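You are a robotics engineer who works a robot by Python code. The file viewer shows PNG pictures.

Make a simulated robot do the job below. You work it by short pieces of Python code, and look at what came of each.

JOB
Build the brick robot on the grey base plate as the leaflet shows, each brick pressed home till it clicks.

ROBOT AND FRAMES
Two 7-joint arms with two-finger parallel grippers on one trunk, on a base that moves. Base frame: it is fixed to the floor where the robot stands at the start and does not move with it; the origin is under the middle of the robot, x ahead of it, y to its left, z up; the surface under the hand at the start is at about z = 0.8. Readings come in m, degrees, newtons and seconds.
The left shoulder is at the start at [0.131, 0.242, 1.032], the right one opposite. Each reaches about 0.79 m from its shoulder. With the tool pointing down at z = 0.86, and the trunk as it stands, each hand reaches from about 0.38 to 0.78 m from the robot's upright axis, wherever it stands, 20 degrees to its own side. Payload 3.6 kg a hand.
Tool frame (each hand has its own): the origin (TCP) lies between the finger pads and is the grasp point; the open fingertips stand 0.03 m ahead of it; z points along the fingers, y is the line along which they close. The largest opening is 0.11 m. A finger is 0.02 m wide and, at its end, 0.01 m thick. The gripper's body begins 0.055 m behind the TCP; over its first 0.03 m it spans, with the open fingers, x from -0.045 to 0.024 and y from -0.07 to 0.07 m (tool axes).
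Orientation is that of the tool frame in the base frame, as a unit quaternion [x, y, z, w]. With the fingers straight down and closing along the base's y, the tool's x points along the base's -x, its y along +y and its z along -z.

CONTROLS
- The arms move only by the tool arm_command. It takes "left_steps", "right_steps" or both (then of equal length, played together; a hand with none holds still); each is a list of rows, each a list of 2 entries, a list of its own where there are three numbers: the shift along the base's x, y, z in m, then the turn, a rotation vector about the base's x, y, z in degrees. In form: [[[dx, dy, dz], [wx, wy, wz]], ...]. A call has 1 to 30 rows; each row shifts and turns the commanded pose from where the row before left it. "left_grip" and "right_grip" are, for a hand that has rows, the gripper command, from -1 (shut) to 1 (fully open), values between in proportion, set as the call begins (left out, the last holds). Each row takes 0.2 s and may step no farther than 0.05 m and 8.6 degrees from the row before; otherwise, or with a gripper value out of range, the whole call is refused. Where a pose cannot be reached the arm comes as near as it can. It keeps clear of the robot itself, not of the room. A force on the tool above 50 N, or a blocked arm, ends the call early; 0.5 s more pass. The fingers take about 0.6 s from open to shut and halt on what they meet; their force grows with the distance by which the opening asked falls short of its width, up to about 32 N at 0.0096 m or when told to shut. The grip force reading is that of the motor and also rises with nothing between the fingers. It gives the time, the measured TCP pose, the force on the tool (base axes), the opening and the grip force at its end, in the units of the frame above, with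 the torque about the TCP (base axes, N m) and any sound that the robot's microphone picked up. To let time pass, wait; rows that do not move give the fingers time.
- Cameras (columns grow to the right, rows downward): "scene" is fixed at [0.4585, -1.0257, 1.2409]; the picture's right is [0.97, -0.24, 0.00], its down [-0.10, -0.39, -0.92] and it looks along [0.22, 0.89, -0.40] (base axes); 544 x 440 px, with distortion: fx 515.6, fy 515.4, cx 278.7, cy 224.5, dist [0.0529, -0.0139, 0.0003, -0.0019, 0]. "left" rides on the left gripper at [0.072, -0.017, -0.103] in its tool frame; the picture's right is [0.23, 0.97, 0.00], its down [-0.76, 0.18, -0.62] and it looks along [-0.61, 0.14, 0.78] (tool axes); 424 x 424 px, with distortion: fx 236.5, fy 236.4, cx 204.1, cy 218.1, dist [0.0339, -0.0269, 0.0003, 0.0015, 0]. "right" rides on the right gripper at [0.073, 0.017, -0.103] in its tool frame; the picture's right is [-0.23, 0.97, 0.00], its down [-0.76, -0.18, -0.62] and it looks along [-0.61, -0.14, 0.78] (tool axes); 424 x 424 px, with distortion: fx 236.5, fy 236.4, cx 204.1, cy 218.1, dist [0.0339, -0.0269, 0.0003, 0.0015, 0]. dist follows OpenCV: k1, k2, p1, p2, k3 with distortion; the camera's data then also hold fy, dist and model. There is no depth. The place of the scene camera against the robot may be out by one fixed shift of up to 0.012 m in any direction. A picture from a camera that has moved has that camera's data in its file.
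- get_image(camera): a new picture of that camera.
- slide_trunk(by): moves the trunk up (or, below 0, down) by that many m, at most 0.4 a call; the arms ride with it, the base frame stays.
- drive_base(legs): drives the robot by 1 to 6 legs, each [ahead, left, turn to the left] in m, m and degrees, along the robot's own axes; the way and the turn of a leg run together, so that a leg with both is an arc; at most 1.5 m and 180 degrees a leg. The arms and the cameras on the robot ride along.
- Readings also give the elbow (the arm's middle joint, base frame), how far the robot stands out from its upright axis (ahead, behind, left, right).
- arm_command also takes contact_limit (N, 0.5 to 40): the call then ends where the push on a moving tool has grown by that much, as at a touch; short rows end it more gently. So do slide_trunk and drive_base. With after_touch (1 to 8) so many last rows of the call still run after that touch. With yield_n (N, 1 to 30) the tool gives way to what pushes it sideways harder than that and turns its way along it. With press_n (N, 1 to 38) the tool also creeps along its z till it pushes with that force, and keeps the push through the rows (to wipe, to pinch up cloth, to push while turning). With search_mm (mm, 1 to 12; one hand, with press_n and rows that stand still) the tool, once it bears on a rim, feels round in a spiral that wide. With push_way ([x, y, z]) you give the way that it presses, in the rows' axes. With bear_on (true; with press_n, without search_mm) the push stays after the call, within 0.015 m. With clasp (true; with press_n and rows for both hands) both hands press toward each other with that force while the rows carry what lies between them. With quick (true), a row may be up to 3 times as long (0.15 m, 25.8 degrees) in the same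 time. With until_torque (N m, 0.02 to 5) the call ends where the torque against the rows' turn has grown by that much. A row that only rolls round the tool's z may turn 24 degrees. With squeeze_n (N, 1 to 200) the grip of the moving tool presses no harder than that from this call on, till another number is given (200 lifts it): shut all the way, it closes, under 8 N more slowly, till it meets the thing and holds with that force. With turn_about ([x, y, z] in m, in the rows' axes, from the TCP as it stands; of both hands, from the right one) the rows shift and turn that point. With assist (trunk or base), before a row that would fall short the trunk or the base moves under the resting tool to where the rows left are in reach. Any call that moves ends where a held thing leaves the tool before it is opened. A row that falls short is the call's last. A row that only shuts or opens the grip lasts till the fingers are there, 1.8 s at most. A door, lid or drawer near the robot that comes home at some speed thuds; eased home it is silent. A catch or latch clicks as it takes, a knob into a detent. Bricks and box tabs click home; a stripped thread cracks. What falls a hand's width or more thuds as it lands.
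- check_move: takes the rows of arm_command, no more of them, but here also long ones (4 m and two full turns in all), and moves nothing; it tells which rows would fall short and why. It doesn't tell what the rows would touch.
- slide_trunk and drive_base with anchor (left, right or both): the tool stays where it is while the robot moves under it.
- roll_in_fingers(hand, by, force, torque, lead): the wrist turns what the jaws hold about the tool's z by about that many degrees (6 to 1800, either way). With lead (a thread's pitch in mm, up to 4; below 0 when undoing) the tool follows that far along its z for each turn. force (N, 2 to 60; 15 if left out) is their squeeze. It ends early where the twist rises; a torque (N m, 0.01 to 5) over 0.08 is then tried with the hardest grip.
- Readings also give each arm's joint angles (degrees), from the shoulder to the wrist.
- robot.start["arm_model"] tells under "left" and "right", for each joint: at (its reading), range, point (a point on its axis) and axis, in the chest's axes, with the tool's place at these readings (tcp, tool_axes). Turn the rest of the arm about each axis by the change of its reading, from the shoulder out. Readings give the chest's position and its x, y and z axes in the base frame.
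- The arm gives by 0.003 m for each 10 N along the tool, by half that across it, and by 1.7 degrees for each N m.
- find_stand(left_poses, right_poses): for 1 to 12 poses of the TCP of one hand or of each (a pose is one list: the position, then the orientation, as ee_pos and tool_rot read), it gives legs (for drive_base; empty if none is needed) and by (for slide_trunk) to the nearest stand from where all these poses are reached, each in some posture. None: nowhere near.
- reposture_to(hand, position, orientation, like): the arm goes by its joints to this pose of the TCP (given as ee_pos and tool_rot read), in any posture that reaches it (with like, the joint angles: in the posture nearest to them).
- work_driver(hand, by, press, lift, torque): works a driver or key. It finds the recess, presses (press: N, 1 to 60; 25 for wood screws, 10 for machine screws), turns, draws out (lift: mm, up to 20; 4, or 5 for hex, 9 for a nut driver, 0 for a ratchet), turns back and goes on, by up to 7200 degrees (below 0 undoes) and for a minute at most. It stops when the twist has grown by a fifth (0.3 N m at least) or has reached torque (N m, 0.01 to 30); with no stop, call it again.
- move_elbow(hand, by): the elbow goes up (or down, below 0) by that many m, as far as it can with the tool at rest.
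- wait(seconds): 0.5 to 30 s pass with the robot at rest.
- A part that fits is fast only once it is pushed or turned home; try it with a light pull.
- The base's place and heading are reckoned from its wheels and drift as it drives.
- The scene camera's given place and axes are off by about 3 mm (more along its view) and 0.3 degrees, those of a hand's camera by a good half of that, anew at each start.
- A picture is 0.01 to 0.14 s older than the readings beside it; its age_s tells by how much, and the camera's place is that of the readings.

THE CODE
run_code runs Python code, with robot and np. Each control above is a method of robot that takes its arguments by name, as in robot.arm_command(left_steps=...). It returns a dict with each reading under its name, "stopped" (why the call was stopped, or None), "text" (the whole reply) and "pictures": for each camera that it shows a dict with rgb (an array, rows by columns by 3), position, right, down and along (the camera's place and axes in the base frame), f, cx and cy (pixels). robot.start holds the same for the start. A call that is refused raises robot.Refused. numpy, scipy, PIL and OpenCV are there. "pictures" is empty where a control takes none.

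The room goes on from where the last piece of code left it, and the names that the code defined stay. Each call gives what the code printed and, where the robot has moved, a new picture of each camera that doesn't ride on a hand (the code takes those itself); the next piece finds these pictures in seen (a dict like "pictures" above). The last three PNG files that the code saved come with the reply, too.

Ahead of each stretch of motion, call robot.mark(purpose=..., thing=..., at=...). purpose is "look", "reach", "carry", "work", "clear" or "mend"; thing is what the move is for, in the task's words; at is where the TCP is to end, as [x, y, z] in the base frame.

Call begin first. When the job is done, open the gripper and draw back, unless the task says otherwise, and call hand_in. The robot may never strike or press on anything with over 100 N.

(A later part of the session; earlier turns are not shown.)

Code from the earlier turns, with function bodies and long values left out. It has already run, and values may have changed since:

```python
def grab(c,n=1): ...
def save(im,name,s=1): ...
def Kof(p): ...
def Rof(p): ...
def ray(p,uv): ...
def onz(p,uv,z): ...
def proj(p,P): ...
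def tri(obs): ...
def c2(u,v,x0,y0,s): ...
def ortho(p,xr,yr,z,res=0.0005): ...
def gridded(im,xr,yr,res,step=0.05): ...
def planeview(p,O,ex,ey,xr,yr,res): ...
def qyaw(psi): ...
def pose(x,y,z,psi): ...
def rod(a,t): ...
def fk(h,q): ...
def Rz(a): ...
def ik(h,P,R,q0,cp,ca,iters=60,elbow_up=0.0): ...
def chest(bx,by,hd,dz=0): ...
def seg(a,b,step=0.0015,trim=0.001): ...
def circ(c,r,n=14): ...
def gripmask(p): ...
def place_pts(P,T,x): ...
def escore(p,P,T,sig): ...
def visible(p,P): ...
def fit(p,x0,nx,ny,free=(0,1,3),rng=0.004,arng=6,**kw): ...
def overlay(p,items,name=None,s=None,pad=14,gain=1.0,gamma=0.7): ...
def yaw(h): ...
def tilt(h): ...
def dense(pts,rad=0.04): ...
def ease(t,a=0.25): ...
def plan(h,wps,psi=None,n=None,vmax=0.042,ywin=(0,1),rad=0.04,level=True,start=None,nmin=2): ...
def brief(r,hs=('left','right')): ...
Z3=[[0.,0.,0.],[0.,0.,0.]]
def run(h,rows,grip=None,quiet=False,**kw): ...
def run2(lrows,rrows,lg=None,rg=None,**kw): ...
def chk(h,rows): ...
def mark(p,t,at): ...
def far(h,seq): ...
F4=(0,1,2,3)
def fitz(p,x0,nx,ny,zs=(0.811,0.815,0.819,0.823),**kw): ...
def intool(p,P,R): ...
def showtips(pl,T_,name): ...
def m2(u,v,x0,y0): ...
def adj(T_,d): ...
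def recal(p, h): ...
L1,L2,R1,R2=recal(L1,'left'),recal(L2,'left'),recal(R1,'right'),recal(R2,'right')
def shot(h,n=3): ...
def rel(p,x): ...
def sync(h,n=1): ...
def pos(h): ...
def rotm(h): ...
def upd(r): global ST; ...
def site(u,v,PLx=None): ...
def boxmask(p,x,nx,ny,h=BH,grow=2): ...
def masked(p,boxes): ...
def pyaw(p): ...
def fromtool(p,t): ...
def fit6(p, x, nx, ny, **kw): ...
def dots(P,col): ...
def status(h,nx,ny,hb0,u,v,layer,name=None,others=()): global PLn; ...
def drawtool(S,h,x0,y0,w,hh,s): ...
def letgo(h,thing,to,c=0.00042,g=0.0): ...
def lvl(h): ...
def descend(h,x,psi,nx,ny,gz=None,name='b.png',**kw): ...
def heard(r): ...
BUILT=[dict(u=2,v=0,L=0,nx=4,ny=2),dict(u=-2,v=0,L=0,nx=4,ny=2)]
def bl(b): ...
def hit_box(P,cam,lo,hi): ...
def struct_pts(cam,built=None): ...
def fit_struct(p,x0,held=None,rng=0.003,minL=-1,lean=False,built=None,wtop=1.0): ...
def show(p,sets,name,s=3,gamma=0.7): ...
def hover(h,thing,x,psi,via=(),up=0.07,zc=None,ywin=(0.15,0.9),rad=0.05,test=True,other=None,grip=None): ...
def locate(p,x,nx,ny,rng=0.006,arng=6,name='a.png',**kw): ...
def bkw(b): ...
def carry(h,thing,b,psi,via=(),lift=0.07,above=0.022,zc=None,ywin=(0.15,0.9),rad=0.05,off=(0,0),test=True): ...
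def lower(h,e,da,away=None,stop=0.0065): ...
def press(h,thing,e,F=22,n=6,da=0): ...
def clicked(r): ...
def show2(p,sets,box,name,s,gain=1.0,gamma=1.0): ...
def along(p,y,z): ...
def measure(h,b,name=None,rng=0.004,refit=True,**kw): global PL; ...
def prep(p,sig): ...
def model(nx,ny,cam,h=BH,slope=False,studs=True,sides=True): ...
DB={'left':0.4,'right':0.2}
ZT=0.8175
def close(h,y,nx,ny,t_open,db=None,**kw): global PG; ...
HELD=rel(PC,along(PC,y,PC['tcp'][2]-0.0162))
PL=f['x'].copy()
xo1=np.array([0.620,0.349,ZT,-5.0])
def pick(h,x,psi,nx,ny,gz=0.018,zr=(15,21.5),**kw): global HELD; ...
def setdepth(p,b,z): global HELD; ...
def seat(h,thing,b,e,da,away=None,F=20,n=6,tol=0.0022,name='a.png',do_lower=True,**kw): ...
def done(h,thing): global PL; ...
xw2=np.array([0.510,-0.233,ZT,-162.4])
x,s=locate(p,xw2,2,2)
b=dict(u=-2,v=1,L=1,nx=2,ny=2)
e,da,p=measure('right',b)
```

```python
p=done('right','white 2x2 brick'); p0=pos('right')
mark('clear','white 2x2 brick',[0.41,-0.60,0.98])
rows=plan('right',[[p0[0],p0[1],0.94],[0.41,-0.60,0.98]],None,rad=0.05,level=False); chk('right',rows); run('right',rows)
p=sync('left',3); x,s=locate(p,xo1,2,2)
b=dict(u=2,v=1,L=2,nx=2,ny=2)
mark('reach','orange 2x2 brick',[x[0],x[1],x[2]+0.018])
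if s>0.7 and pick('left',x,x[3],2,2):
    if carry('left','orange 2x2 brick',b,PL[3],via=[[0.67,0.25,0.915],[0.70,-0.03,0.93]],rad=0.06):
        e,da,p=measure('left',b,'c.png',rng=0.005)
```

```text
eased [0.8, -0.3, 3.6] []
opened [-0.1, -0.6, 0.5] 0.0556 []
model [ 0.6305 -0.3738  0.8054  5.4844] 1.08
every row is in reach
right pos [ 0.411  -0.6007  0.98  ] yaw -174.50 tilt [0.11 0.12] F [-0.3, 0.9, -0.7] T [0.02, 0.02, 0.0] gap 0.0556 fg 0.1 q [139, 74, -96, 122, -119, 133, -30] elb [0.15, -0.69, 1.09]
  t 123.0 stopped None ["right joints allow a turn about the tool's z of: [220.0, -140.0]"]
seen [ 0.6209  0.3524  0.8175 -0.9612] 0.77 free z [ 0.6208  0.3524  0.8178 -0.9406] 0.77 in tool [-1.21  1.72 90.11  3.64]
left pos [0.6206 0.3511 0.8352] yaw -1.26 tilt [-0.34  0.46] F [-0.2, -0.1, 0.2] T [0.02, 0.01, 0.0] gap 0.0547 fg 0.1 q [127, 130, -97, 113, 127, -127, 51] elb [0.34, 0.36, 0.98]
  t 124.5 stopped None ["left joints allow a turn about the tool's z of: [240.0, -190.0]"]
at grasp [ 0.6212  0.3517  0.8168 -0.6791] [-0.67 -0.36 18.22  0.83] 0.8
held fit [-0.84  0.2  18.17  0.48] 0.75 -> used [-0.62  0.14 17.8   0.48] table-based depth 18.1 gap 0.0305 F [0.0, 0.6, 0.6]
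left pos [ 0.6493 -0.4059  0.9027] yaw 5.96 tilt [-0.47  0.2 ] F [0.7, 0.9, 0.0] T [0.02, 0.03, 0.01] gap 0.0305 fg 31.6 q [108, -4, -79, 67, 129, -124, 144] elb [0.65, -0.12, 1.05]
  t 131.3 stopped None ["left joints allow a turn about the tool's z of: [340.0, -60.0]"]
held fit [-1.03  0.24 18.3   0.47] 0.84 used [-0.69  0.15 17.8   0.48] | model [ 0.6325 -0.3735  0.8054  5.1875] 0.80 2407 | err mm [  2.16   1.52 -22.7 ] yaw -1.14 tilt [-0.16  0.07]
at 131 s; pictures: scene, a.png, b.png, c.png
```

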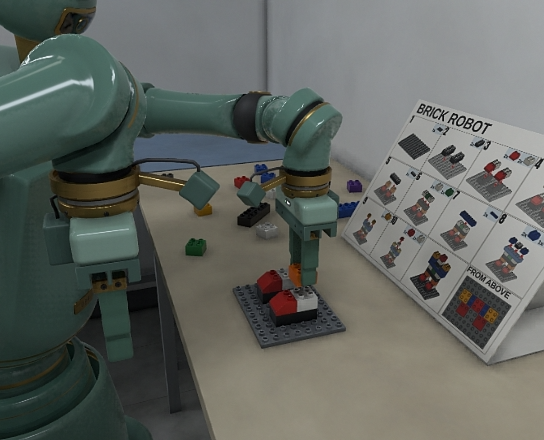

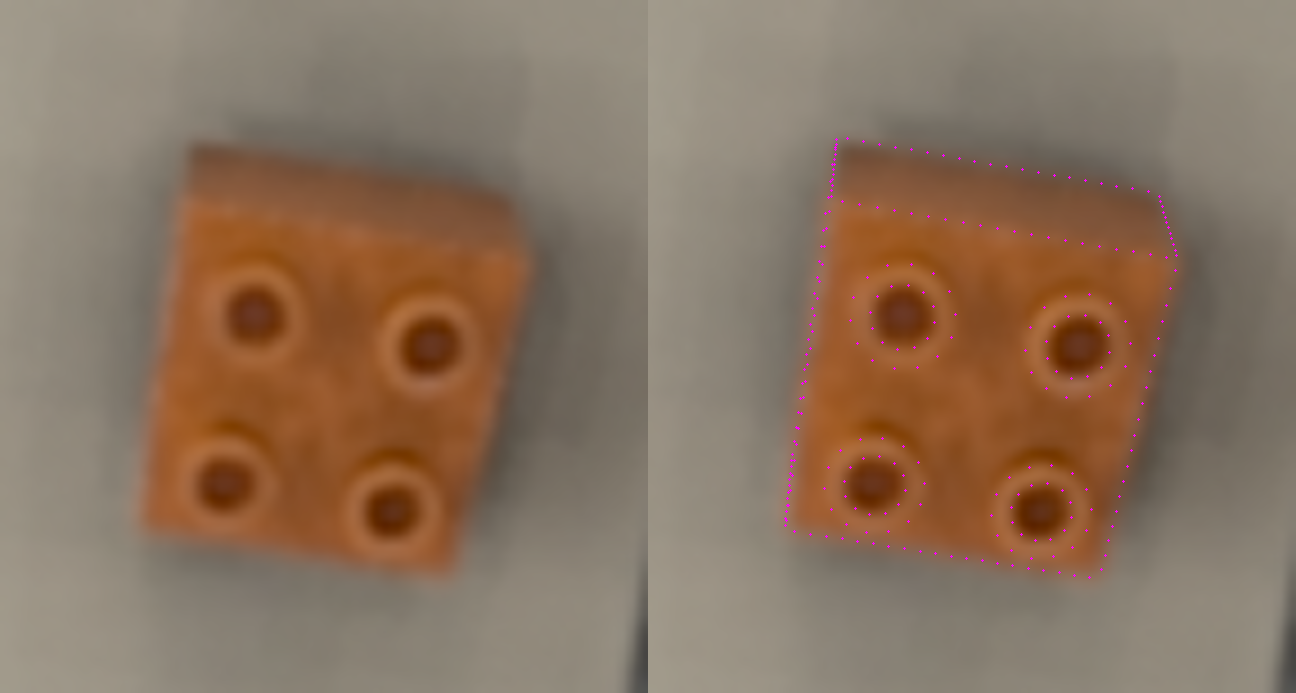

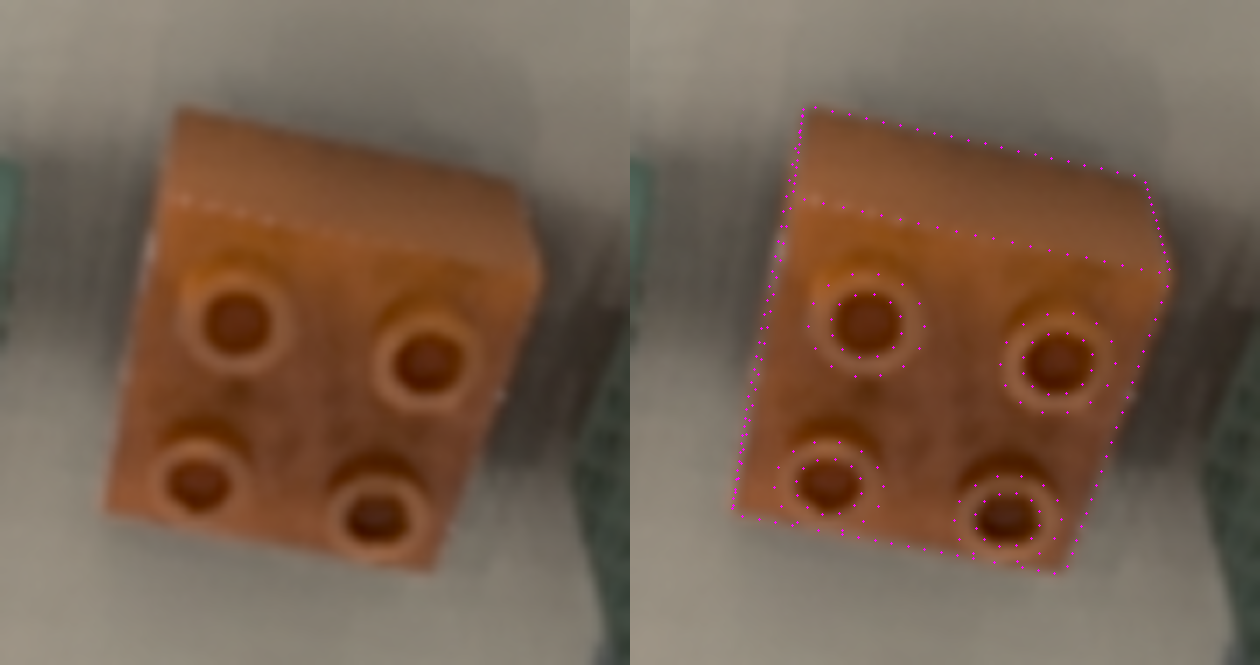

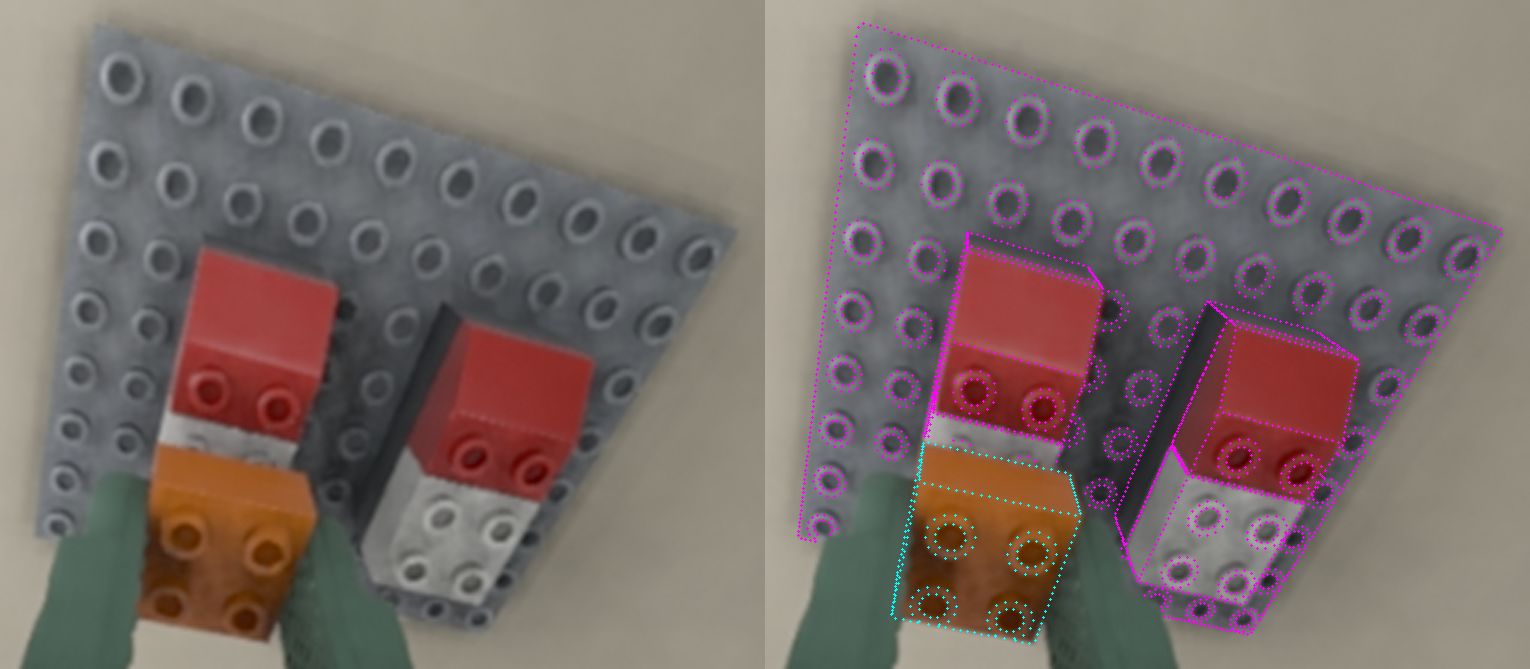

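```python
setdepth(p,b,18.0)
KW=dict(lean=True,wtop=2.0)
e,da,p=measure('left',b,rng=0); e,da,p=measure('left',b,rng=0,**KW)
ok=seat('left','orange 2x2 brick',b,e,da,**KW)
```

```text
HELD [-0.86   0.18  18.01   0.475]
held fit [-1.01  0.22 18.28  0.36] 0.85 used [-0.85  0.17 18.01  0.42] | model [ 0.6325 -0.3735  0.8054  5.1899] 0.81 2381 | err mm [  2.     1.48 -22.48] yaw -1.08 tilt [-0.16  0.07]
held fit [-1.04  0.23 18.32  0.43] 0.84 used [-0.86  0.18 18.01  0.45] | model [ 0.6325 -0.3735  0.8054  5.2054] 0.84 2382 | err mm [  2.04   1.4  -22.55] yaw -1.10 tilt [-0.16  0.07]
left pos [ 0.6507 -0.4041  0.8868] yaw 4.70 tilt [-0.36  0.33] F [0.0, 0.7, -0.1] T [0.02, -0.03, 0.01] gap 0.0305 fg 31.7 q [106, -3, -79, 67, 127, -123, 142] elb [0.65, -0.12, 1.03]
  t 132.2 stopped None ["left joints allow a turn about the tool's z of: [330.0, -60.0]"]
held fit [-1.    0.31 18.5   0.01] 0.87 used [-0.77  0.21 18.01  0.24] | model [ 0.6314 -0.3741  0.8039  5.02  ] 0.84 2225 | err mm [-0.03  0.12 -6.27] yaw 0.17 tilt [-0.16  0.26]
touch F [0.3, -0.2, 2.9] []
held fit [-1.06  0.33 18.58 -0.08] 0.88 used [-0.78  0.21 18.01  0.2 ] | model [ 0.6319 -0.3751  0.8044  5.0326] 0.84 2263 | err mm [-0.22 -0.09 -2.74] yaw 0.15 tilt [-0.23  0.03]
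left pos [ 0.6507 -0.4054  0.8806] yaw 4.81 tilt [-0.46 -0.02] F [3.2, 0.0, 19.6] T [0.07, -0.01, -0.02] gap 0.0305 fg 31.9 q [105, -3, -79, 67, 125, -122, 142] elb [0.65, -0.12, 1.03]
  t 134.6 stopped None ["left joints allow a turn about the tool's z of: [330.0, -60.0]", 'heard: click']
held fit [ 0.26 -0.04 16.71 -0.41] 0.84 used [-0.65  0.18 18.01  0.03] | model [ 0.6325 -0.3735  0.8061  4.9198] 0.84 2237 | err mm [-0.06 -0.12  0.71] yaw 0.30 tilt [-0.31  0.04]
CLICK
at 135 s; pictures: scene, a.png
```

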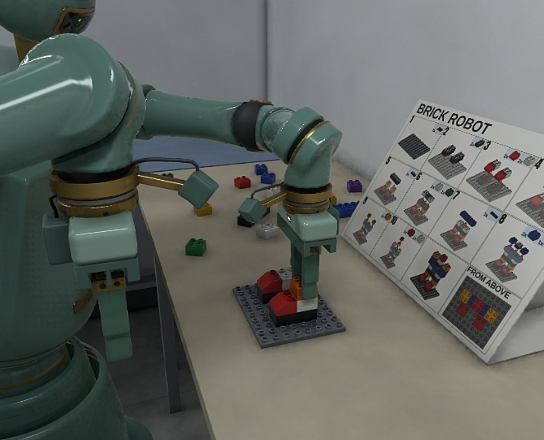

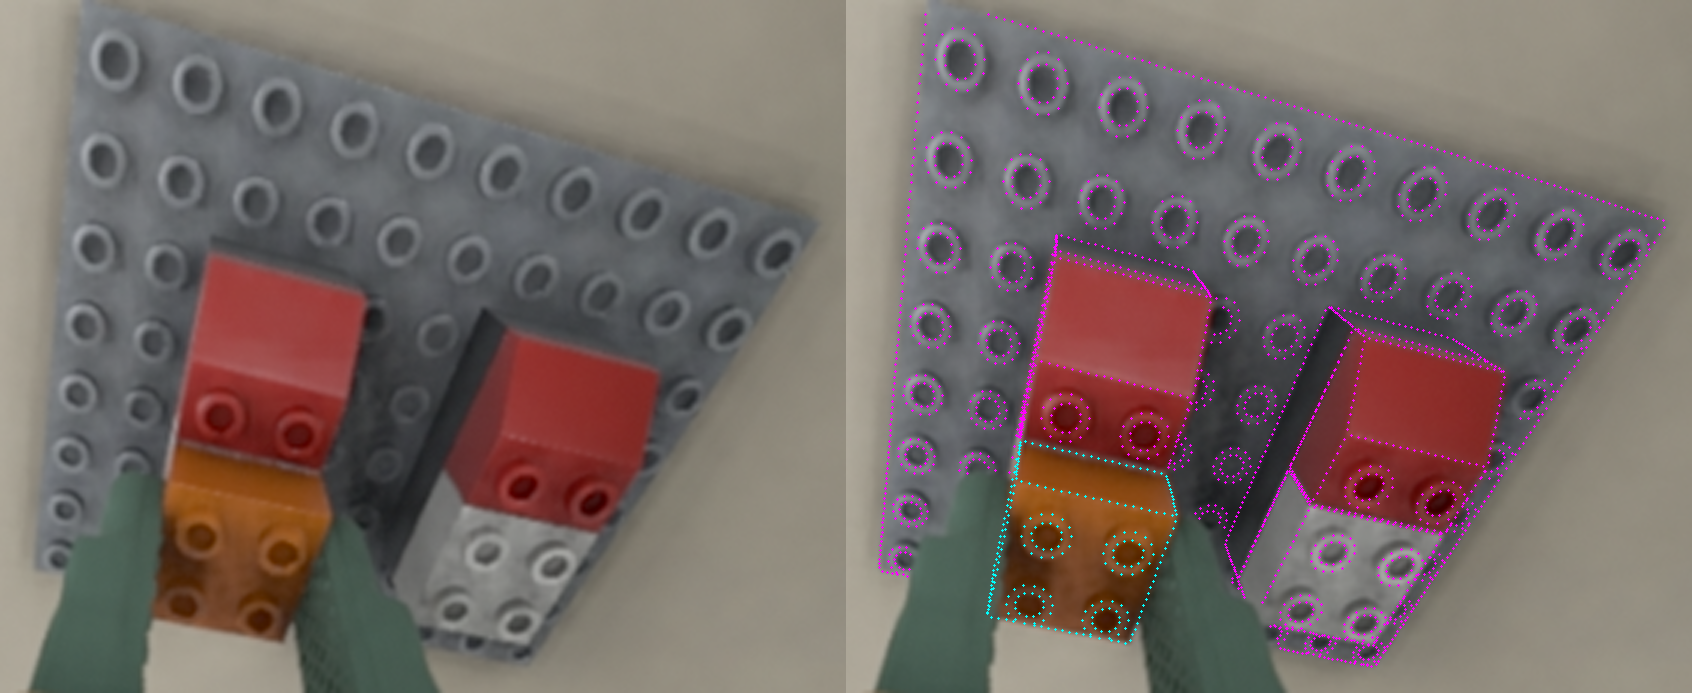

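```python
DB['left']=0.8
p=done('left','orange 2x2 brick')
xo2=np.array([0.858,0.350,ZT,9.8])
p=hover('left','orange 2x2 brick',xo2,9.8,via=[[0.73,-0.06,0.94]],zc=0.945,rad=0.06)
if p is not None:
  x,s=locate(p,xo2,2,2,rng=0.008)
  b=dict(u=-2,v=1,L=2,nx=2,ny=2)
  if s>0.7 and pick('left',x,x[3],2,2):
    if carry('left','orange 2x2 brick',b,PL[3],via=[[0.73,-0.04,0.935]],rad=0.06):
        e,da,p=measure('left',b,'c.png',rng=0.005,**KW)
```

```text
eased [-0.5, 0.7, 3.1] []
opened [-1.0, 0.1, 0.1] 0.0555 []
model [ 0.6315 -0.3727  0.8041  5.0323] 0.83
left pos [0.8596 0.3492 0.9072] yaw 9.76 tilt [-0.61  0.41] F [0.9, -0.6, -0.2] T [0.01, 0.02, -0.01] gap 0.0555 fg 0.0 q [98, 81, -61, 52, 125, -131, 53] elb [0.58, 0.3, 1.03]
  t 141.5 stopped None ["left joints allow a turn about the tool's z of: [230.0, -120.0]"]
seen [ 0.8594  0.3585  0.8175 10.7736] 0.76 free z [ 0.8593  0.3585  0.8177 10.785 ] 0.76 in tool [-2.47  8.09 90.66  1.12]
left pos [0.8614 0.3559 0.8353] yaw 10.78 tilt [-0.09 -0.24] F [0.8, -0.5, 1.4] T [0.0, 0.0, 0.03] gap 0.0555 fg 0.0 q [85, 82, -64, 53, 121, -111, 42] elb [0.57, 0.3, 1.02]
  t 143.0 stopped None ["left joints allow a turn about the tool's z of: [210.0, -130.0]"]
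at grasp [ 0.8589  0.3579  0.8165 10.9518] [ 0.71  0.45 17.73  0.32] 0.8
held fit [ 0.35  0.26 18.62  0.04] 0.78 -> used [ 1.07  0.05 17.37  0.04] table-based depth 18.6 gap 0.0302 F [0.0, -0.2, -0.4]
left pos [ 0.6465 -0.3398  0.9003] yaw 4.93 tilt [ 0.24 -0.22] F [0.4, 0.3, -0.2] T [0.01, -0.03, 0.02] gap 0.0304 fg 31.7 q [107, 9, -79, 87, 133, -126, 152] elb [0.68, -0.06, 1.04]
  t 149.3 stopped None ["left joints allow a turn about the tool's z of: [350.0, -60.0]"]
held fit [ 0.53  0.23 18.29 -0.81] 0.87 used [ 1.06  0.06 17.37 -0.38] | model [ 0.6306 -0.3733  0.8039  5.1539] 0.83 2371 | err mm [ -0.59  -1.21 -22.17] yaw 0.59 tilt [ 0.29 -0.26]
at 149 s; pictures: scene, a.png, b.png, c.png
```

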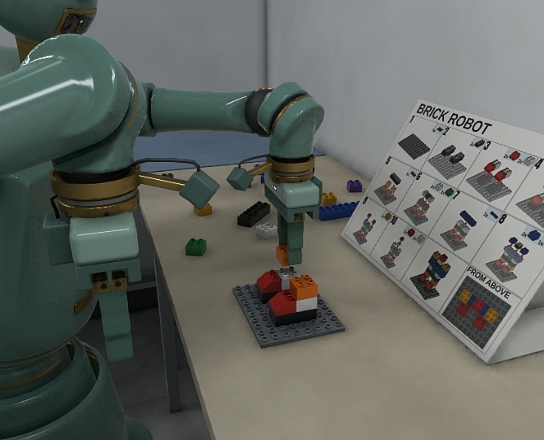

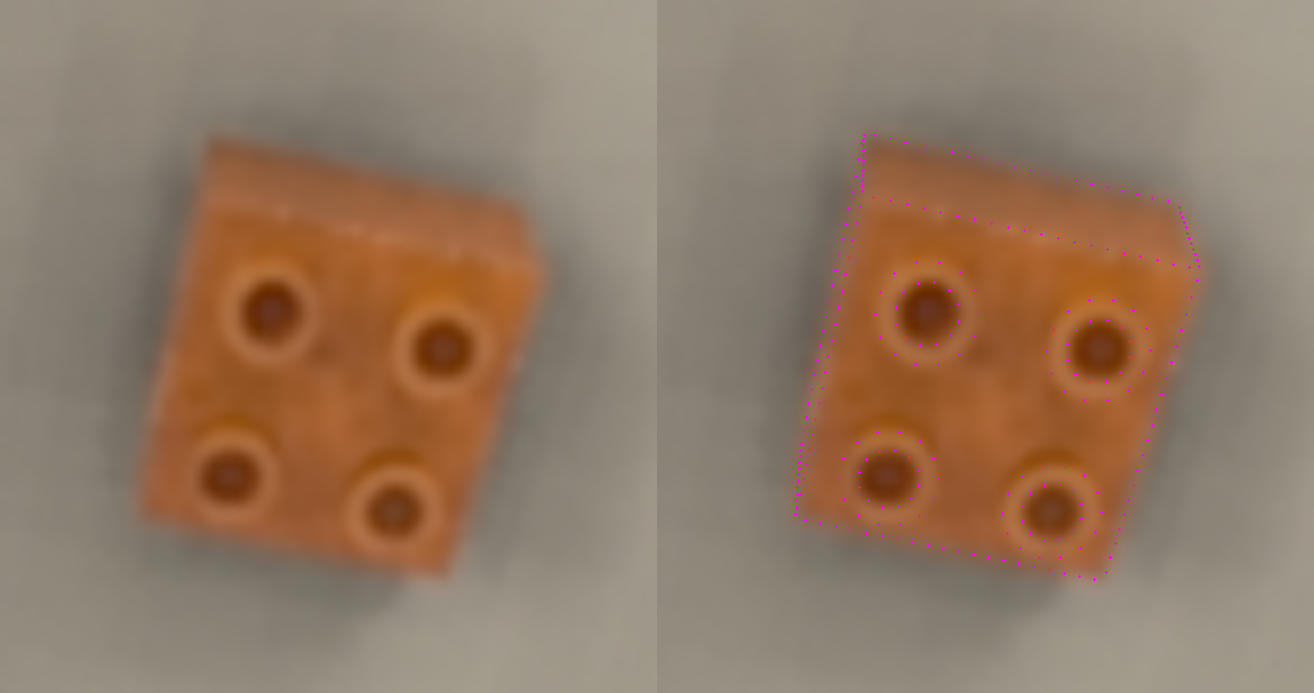

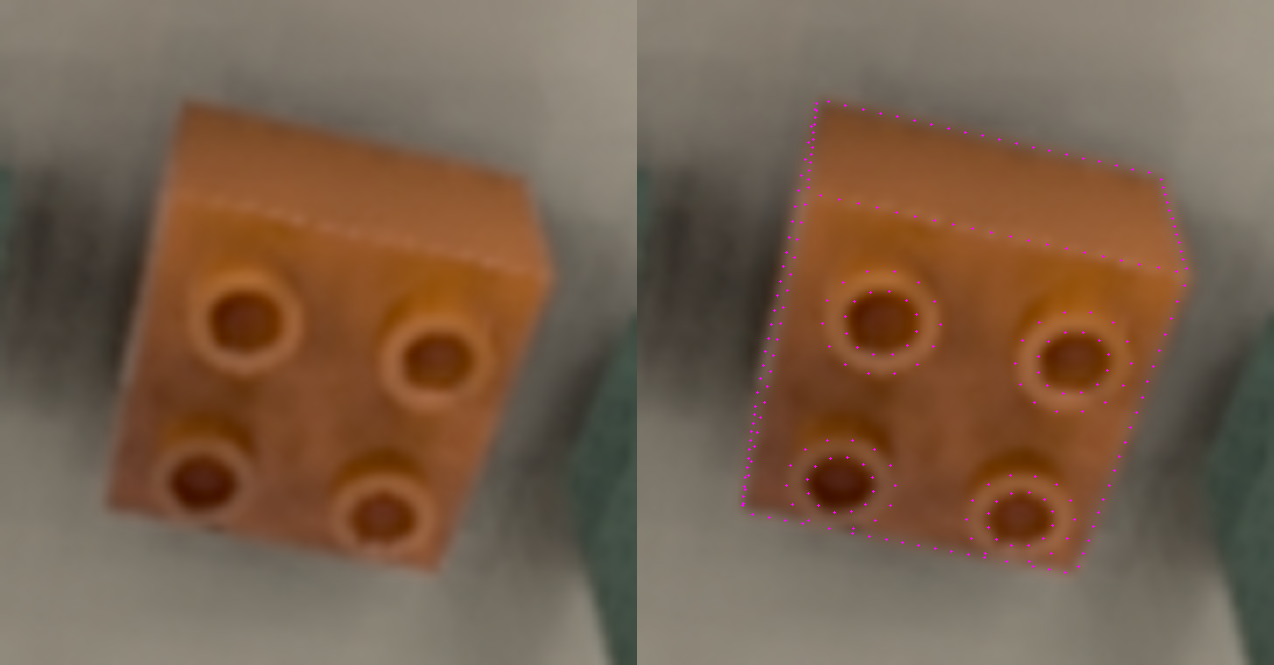

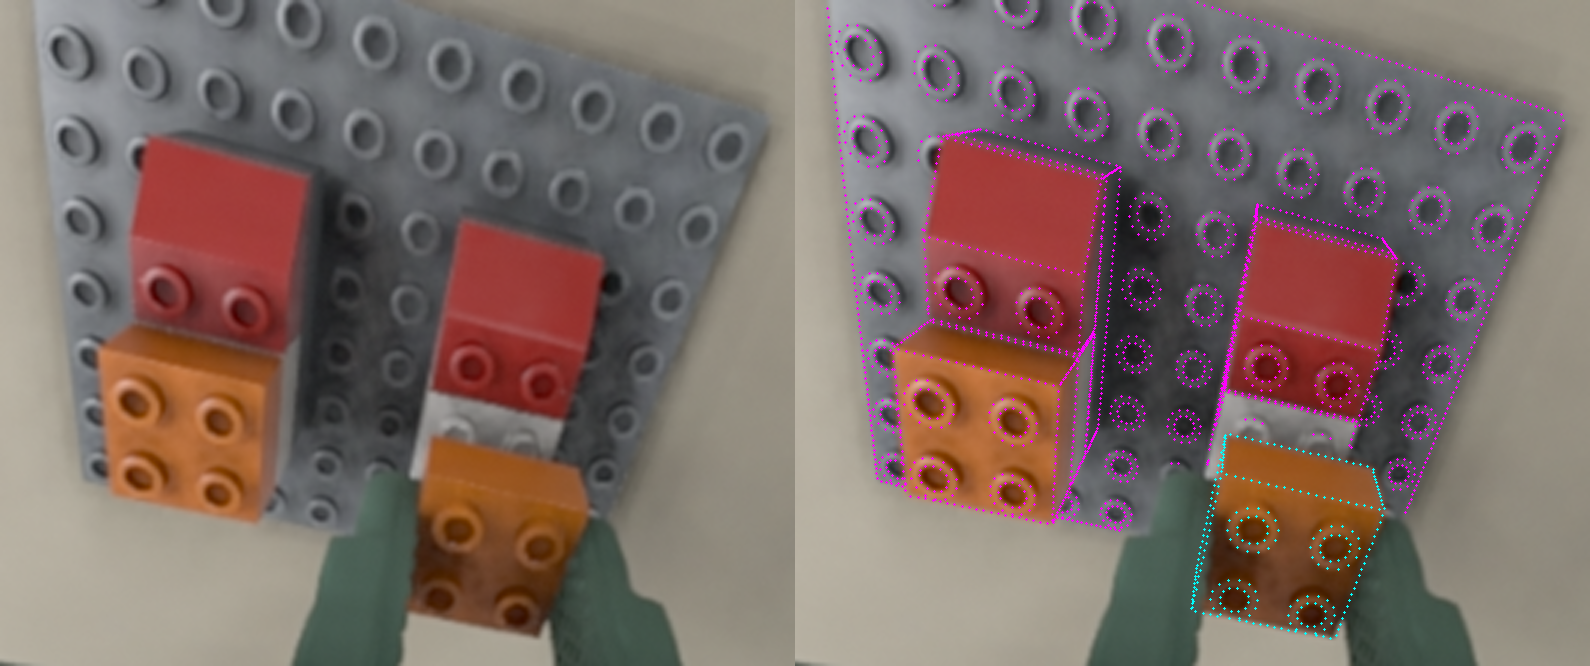

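```python
ok=seat('left','orange 2x2 brick',b,e,da,**KW)
xk26,s=fit(L1,[0.655,-0.008,ZT,52],6,2,rng=0.006); print(xk26,s)
p0=pos('left')
far('left',[([p0[0],p0[1],0.95],5),([0.68,-0.15,0.93],-70),([0.655,-0.008,0.907],-128),([0.655,-0.008,0.836],-128),([0.655,-0.008,0.93],-128),([0.647,-0.372,0.94],-85),([0.647,-0.372,0.90],-85),([0.647,-0.372,0.97],-85),([0.663,-0.10,0.91],-63),([0.663,-0.10,0.836],-63),([0.663,-0.10,0.94],-63),([0.65,-0.404,0.96],-85),([0.65,-0.404,0.92],-85),([0.65,-0.404,0.99],-85),([0.515,-0.146,0.91],-111),([0.515,-0.146,0.836],-111),([0.515,-0.146,0.94],-111),([0.647,-0.372,0.96],-85)])
```

```text
left pos [ 0.6455 -0.3402  0.8843] yaw 5.39 tilt [-0.11 -0.12] F [-0.3, 0.4, -0.2] T [0.02, -0.02, 0.04] gap 0.0304 fg 31.7 q [105, 9, -80, 87, 130, -124, 151] elb [0.68, -0.06, 1.03]
  t 150.4 stopped None ["left joints allow a turn about the tool's z of: [350.0, -70.0]"]
held fit [ 0.44  0.32 18.55 -0.6 ] 0.90 used [ 1.1   0.09 17.37 -0.28] | model [ 0.632  -0.3724  0.804   5.0962] 0.82 2253 | err mm [-0.46  0.17 -5.49] yaw 0.01 tilt [ 0.1  -0.07]
touch F [1.0, -1.1, 3.0] []
held fit [ 0.3   0.34 18.73 -0.66] 0.89 used [ 1.08  0.08 17.37 -0.31] | model [ 0.6304 -0.3738  0.804   4.91  ] 0.81 2214 | err mm [ 0.52 -0.04 -4.  ] yaw -0.04 tilt [ 0.   -0.25]
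slide F [0.3, 0.3, 3.7] []
held fit [ 0.3   0.35 18.75 -0.54] 0.90 used [ 1.09  0.09 17.37 -0.25] | model [ 0.6321 -0.3737  0.8051  4.9309] 0.82 2254 | err mm [ 0.44  0.03 -3.94] yaw -0.09 tilt [ 0.06 -0.1 ]
slide F [-0.9, 1.2, 3.5] []
held fit [ 0.28  0.36 18.78 -0.49] 0.90 used [ 1.09  0.09 17.37 -0.23] | model [ 0.6321 -0.3737  0.805   4.9265] 0.81 2205 | err mm [ 0.47  0.03 -3.93] yaw -0.12 tilt [ 0.07 -0.11]
left pos [ 0.6442 -0.3409  0.8806] yaw 5.39 tilt [-0.22 -0.24] F [0.6, -0.8, 18.5] T [0.11, 0.04, 0.01] gap 0.0304 fg 32.0 q [105, 10, -80, 87, 129, -124, 151] elb [0.68, -0.06, 1.02]
  t 154.3 stopped None ["left joints allow a turn about the tool's z of: [340.0, -70.0]", 'heard: click']
held fit [ 1.68 -0.   16.71 -0.77] 0.88 used [ 1.21  0.09 17.37 -0.37] | model [ 0.6317 -0.3738  0.8035  4.9334] 0.81 2175 | err mm [ 0.61 -0.   -0.7 ] yaw 0.02 tilt [-0.05 -0.23]
CLICK
[ 0.6549 -0.008   0.8175 51.3357] 0.6904633106480778
every row is in reach
at 154 s; pictures: scene, a.png
```

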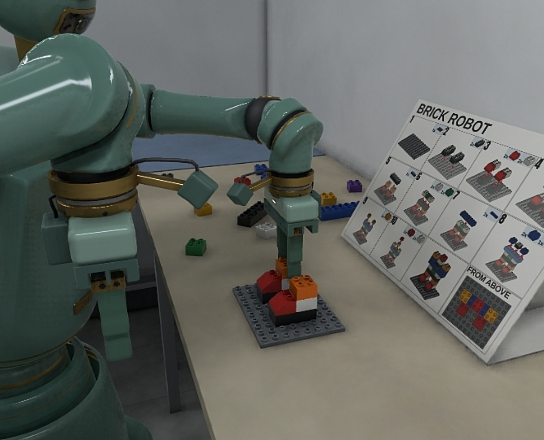

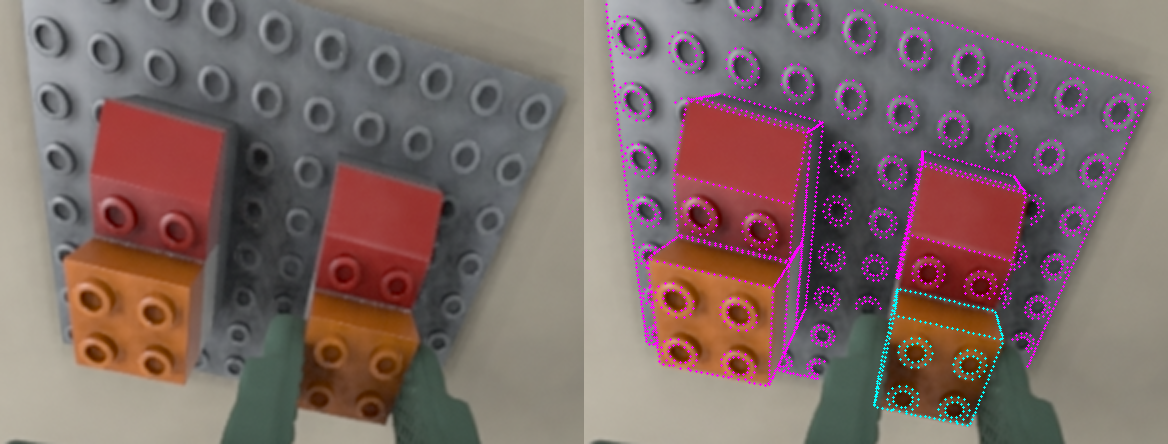

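```python
def seat(h,thing,b,e,da,away=None,F=20,n=6,tol=0.0022,name='a.png',do_lower=True,**kw):
    if do_lower:
        r=lower(h,e,da,away,stop=0.006)
        if abs(r[h+'_contact_force'][2])>3: print('touched early'); measure(h,b,name,rng=0.002,**kw); return False
    e,da,p=measure(h,b,None,rng=0.002,**kw)
    if np.linalg.norm(e[:2])>tol or abs(da)>1.5: print('too far off; not pressed'); return False
    mark('work',thing,pos(h)+e); at=0.3 if max(b['nx'],b['ny'])<=2 else 0.12
    r=run(h,[[[float(e[0]),float(e[1]),0],[0,0,float(da) if abs(da)>at else 0.]]]+[Z3]*3,press_n=3.5,quiet=True); ck=clicked(r); print('touch F',r[h+'_contact_force'],heard(r))
    for i in range(3):
        e,da,p=measure(h,b,None,rng=0.001,**kw)
        et=rotm(h).T@e*1000; c=-et[0]+0.58*(3.3-et[2])
        inl=abs(c)<0.3 and abs(et[1])<0.4 and abs(et[0])<0.75
        if e[2]>-0.0031 or ((inl or np.linalg.norm(e[:2])<0.0004) and abs(da)<2.7*at) or i==2: break
        r=run(h,[[[float(e[0]),float(e[1]),0],[0,0,float(da) if abs(da)>at else 0.]],Z3,Z3],press_n=3.5,quiet=True); ck|=clicked(r); print('slide F',r[h+'_contact_force'],heard(r))
    r=run(h,[Z3]*n,press_n=F); ck|=clicked(r)
    e,da,p=measure(h,b,name,rng=0.001,**kw)
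    if ck: BUILT.append(b); print('CLICK')
    return ck
DB['left']=0.5
p=done('left','orange 2x2 brick')
xk26=np.array([0.655,-0.008,ZT,51.3-180])
p=hover('left','black 2x6 brick',xk26,xk26[3],via=[[0.68,-0.15,0.94]],zc=0.945,ywin=(0.1,1.0))
if p is not None:
  x,s=locate(p,xk26,6,2,rng=0.006,arng=3)
  b=dict(u=0,v=1,L=3,nx=2,ny=6)
  if s>0.65 and pick('left',x,x[3],6,2):
      print(HELD)
```

```text
eased [-1.1, -0.8, 3.9] []
opened [0.7, 0.8, -0.1] 0.0552 []
model [ 0.6327 -0.3729  0.8039  5.0088] 0.81
left pos [ 0.6532 -0.008   0.9082] yaw -128.41 tilt [0.11 0.31] F [-0.3, 0.4, 0.5] T [-0.01, -0.01, 0.0] gap 0.0552 fg 0.0 q [90, 72, -55, 135, 150, -135, 10] elb [0.62, 0.26, 1.01]
  t 160.6 stopped None ["left joints allow a turn about the tool's z of: [200.0, -170.0]"]
seen [   0.6551   -0.0099    0.8175 -128.6432] 0.73 free z [   0.655    -0.0103    0.8162 -128.5858] 0.74 in tool [-0.5   1.7  91.49  0.03]
left pos [ 0.6535 -0.0092  0.8359] yaw -128.30 tilt [0.06 0.41] F [0.8, -0.4, 0.5] T [0.02, -0.01, -0.01] gap 0.0552 fg 0.1 q [71, 71, -51, 136, 129, -125, 1] elb [0.6, 0.27, 0.98]
  t 162.1 stopped None ["left joints allow a turn about the tool's z of: [200.0, -180.0]"]
at grasp [   0.6545   -0.0103    0.8177 -128.7965] [-0.02 -0.08 19.   -0.3 ] 0.81
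held fit [-0.16  0.07 18.39 -0.31] 0.84 -> used [-0.05  0.03 18.2  -0.31] table-based depth 18.9 gap 0.0306 F [-0.5, 0.2, -0.4]
[-0.05  0.03 18.2  -0.31]
at 163 s; pictures: scene, a.png, b.png
```

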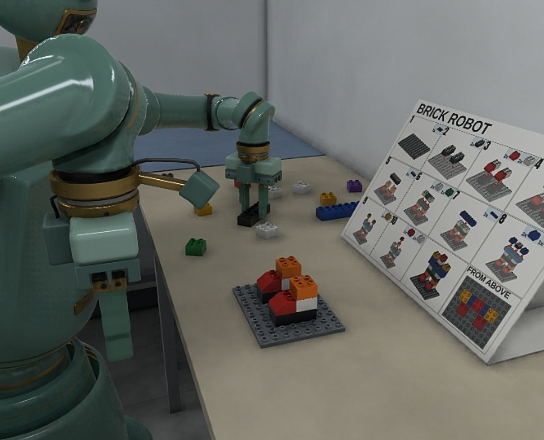

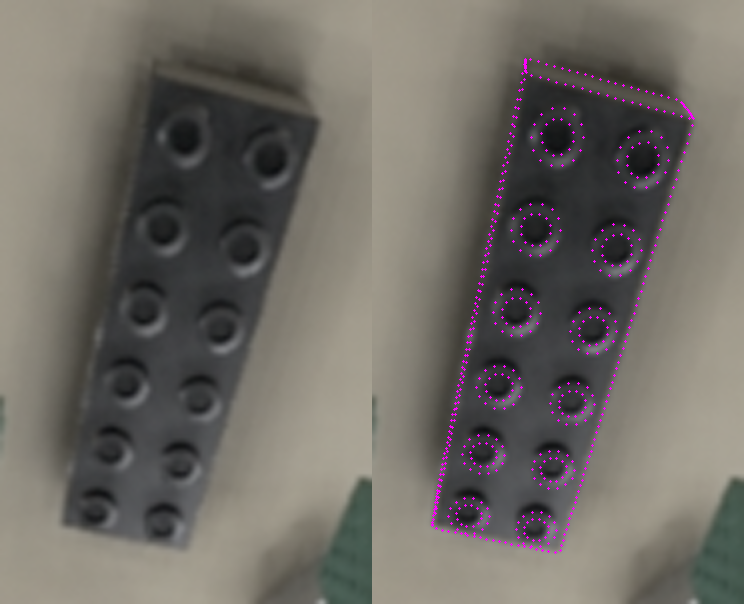

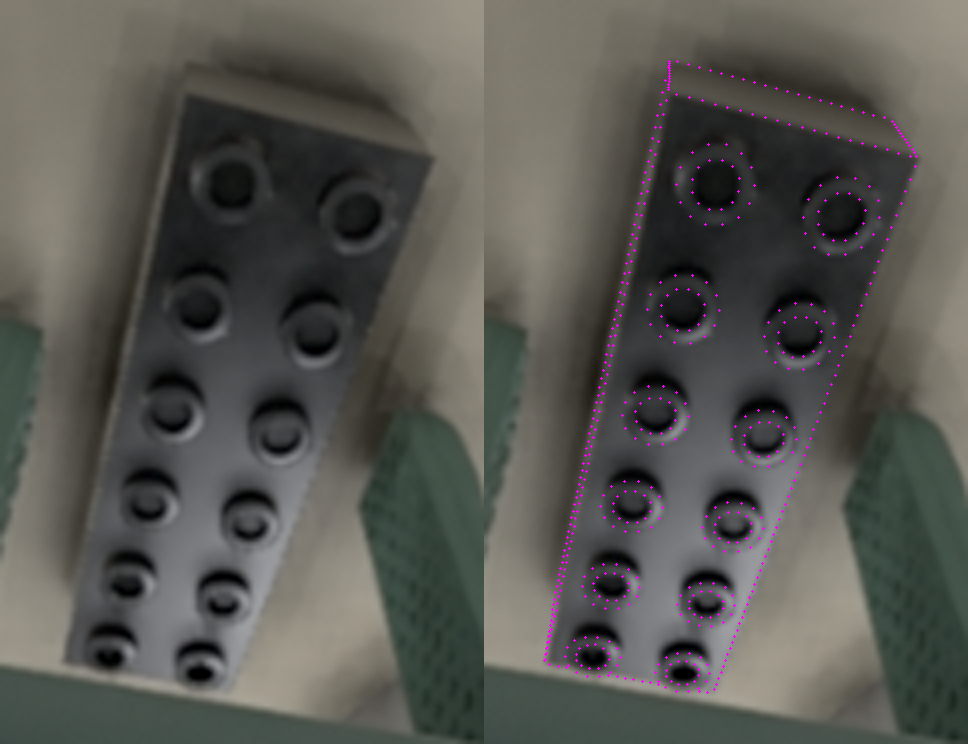

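```python
HELD[3]+=90
if carry('left','black 2x6 brick',b,PL[3]-90,via=[[0.66,-0.15,0.935]],lift=0.08):
    e,da,p=measure('left',b,'c.png',rng=0.005,**KW)
```

```text
left pos [ 0.648  -0.371   0.9197] yaw -84.89 tilt [0.15 0.17] F [0.9, 0.6, 0.3] T [0.03, -0.01, 0.02] gap 0.0306 fg 31.7 q [111, 3, -79, 77, 135, -126, 59] elb [0.66, -0.09, 1.06]
  t 165.7 stopped None ["left joints allow a turn about the tool's z of: [250.0, -150.0]"]
held fit [-0.17  0.25 18.21 -0.15] 0.92 used [-0.12  0.16 18.2  -0.23] | model [ 0.6321 -0.3756  0.8043  4.8906] 0.81 1750 | err mm [ -1.4   -2.04 -22.26] yaw 0.15 tilt [0.05 0.03]
at 166 s; pictures: scene, c.png
```

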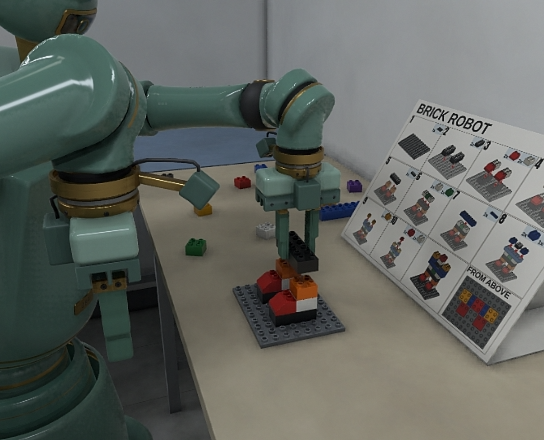

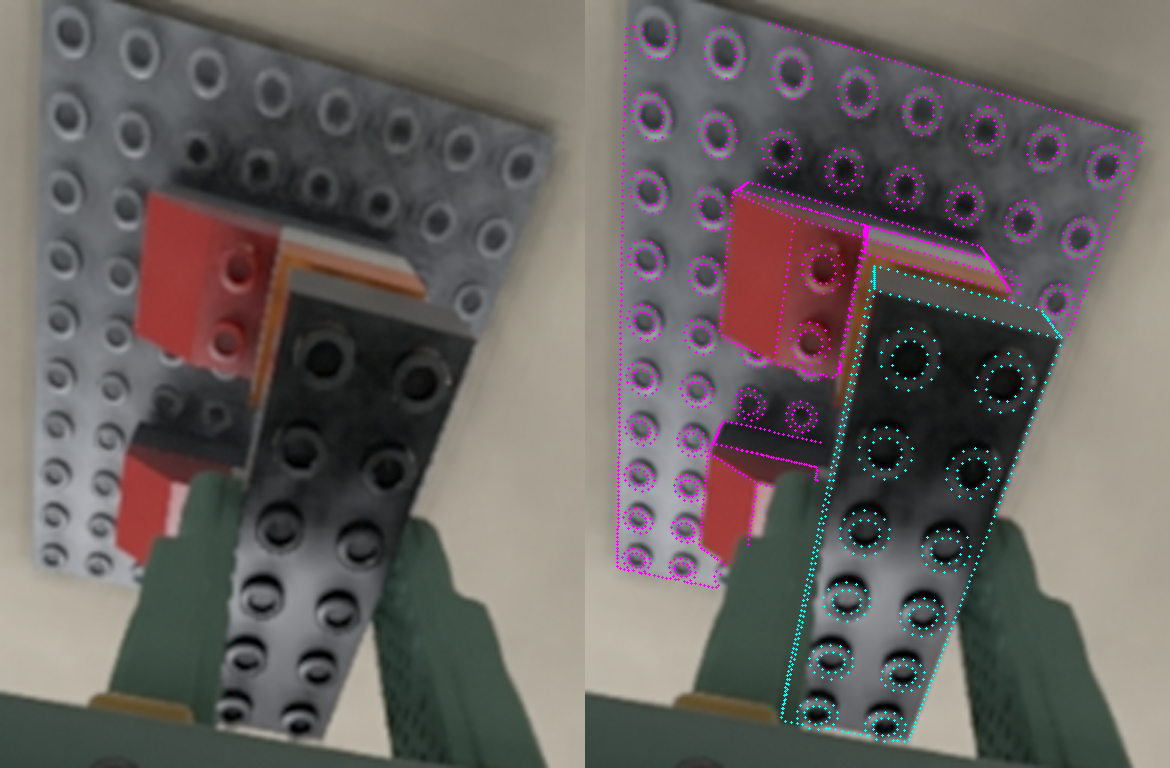

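```python
ok=seat('left','black 2x6 brick',b,e,da,F=28,n=7,**KW)
S=grab('scene',6); save(255*(S['rgb'][220:350,230:350]*1.5/255)**0.7,'b.png',7)
```

```text
left pos [ 0.6484 -0.3739  0.9039] yaw -84.73 tilt [0.15 0.17] F [0.4, 0.0, -1.5] T [0.01, 0.0, -0.03] gap 0.0306 fg 32.2 q [108, 3, -80, 77, 132, -125, 58] elb [0.66, -0.09, 1.05]
  t 166.6 stopped None ["left joints allow a turn about the tool's z of: [250.0, -150.0]"]
held fit [-0.05  0.24 18.06 -0.22] 0.89 used [-0.1   0.17 18.2  -0.26] | model [ 0.6316 -0.3752  0.8029  4.8756] 0.81 1652 | err mm [ 0.01 -0.25 -4.8 ] yaw 0.18 tilt [ 0.06 -0.02]
touch F [0.8, 1.3, 4.0] []
held fit [-0.14  0.27 18.23 -0.21] 0.91 used [-0.1   0.17 18.2  -0.26] | model [ 0.6336 -0.3744  0.8042  4.7857] 0.85 1746 | err mm [-0.7   0.26 -2.77] yaw 0.12 tilt [ 0.06 -0.12]
left pos [ 0.6476 -0.3744  0.9001] yaw -84.65 tilt [-0.16 -0.01] F [3.2, 0.7, 29.5] T [0.12, -0.05, -0.18] gap 0.0306 fg 31.8 q [108, 3, -80, 77, 131, -124, 58] elb [0.66, -0.09, 1.04]
  t 169.2 stopped None ["left joints allow a turn about the tool's z of: [250.0, -150.0]", 'heard: click']
held fit [-0.24  0.33 18.27 -0.27] 0.89 used [-0.14  0.2  18.2  -0.29] | model [ 0.6321 -0.3754  0.8049  4.7843] 0.82 1676 | err mm [0.03 0.2  0.28] yaw -0.01 tilt [-0.17 -0.27]
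CLICK
at 169 s; pictures: scene, a.png, b.png
```

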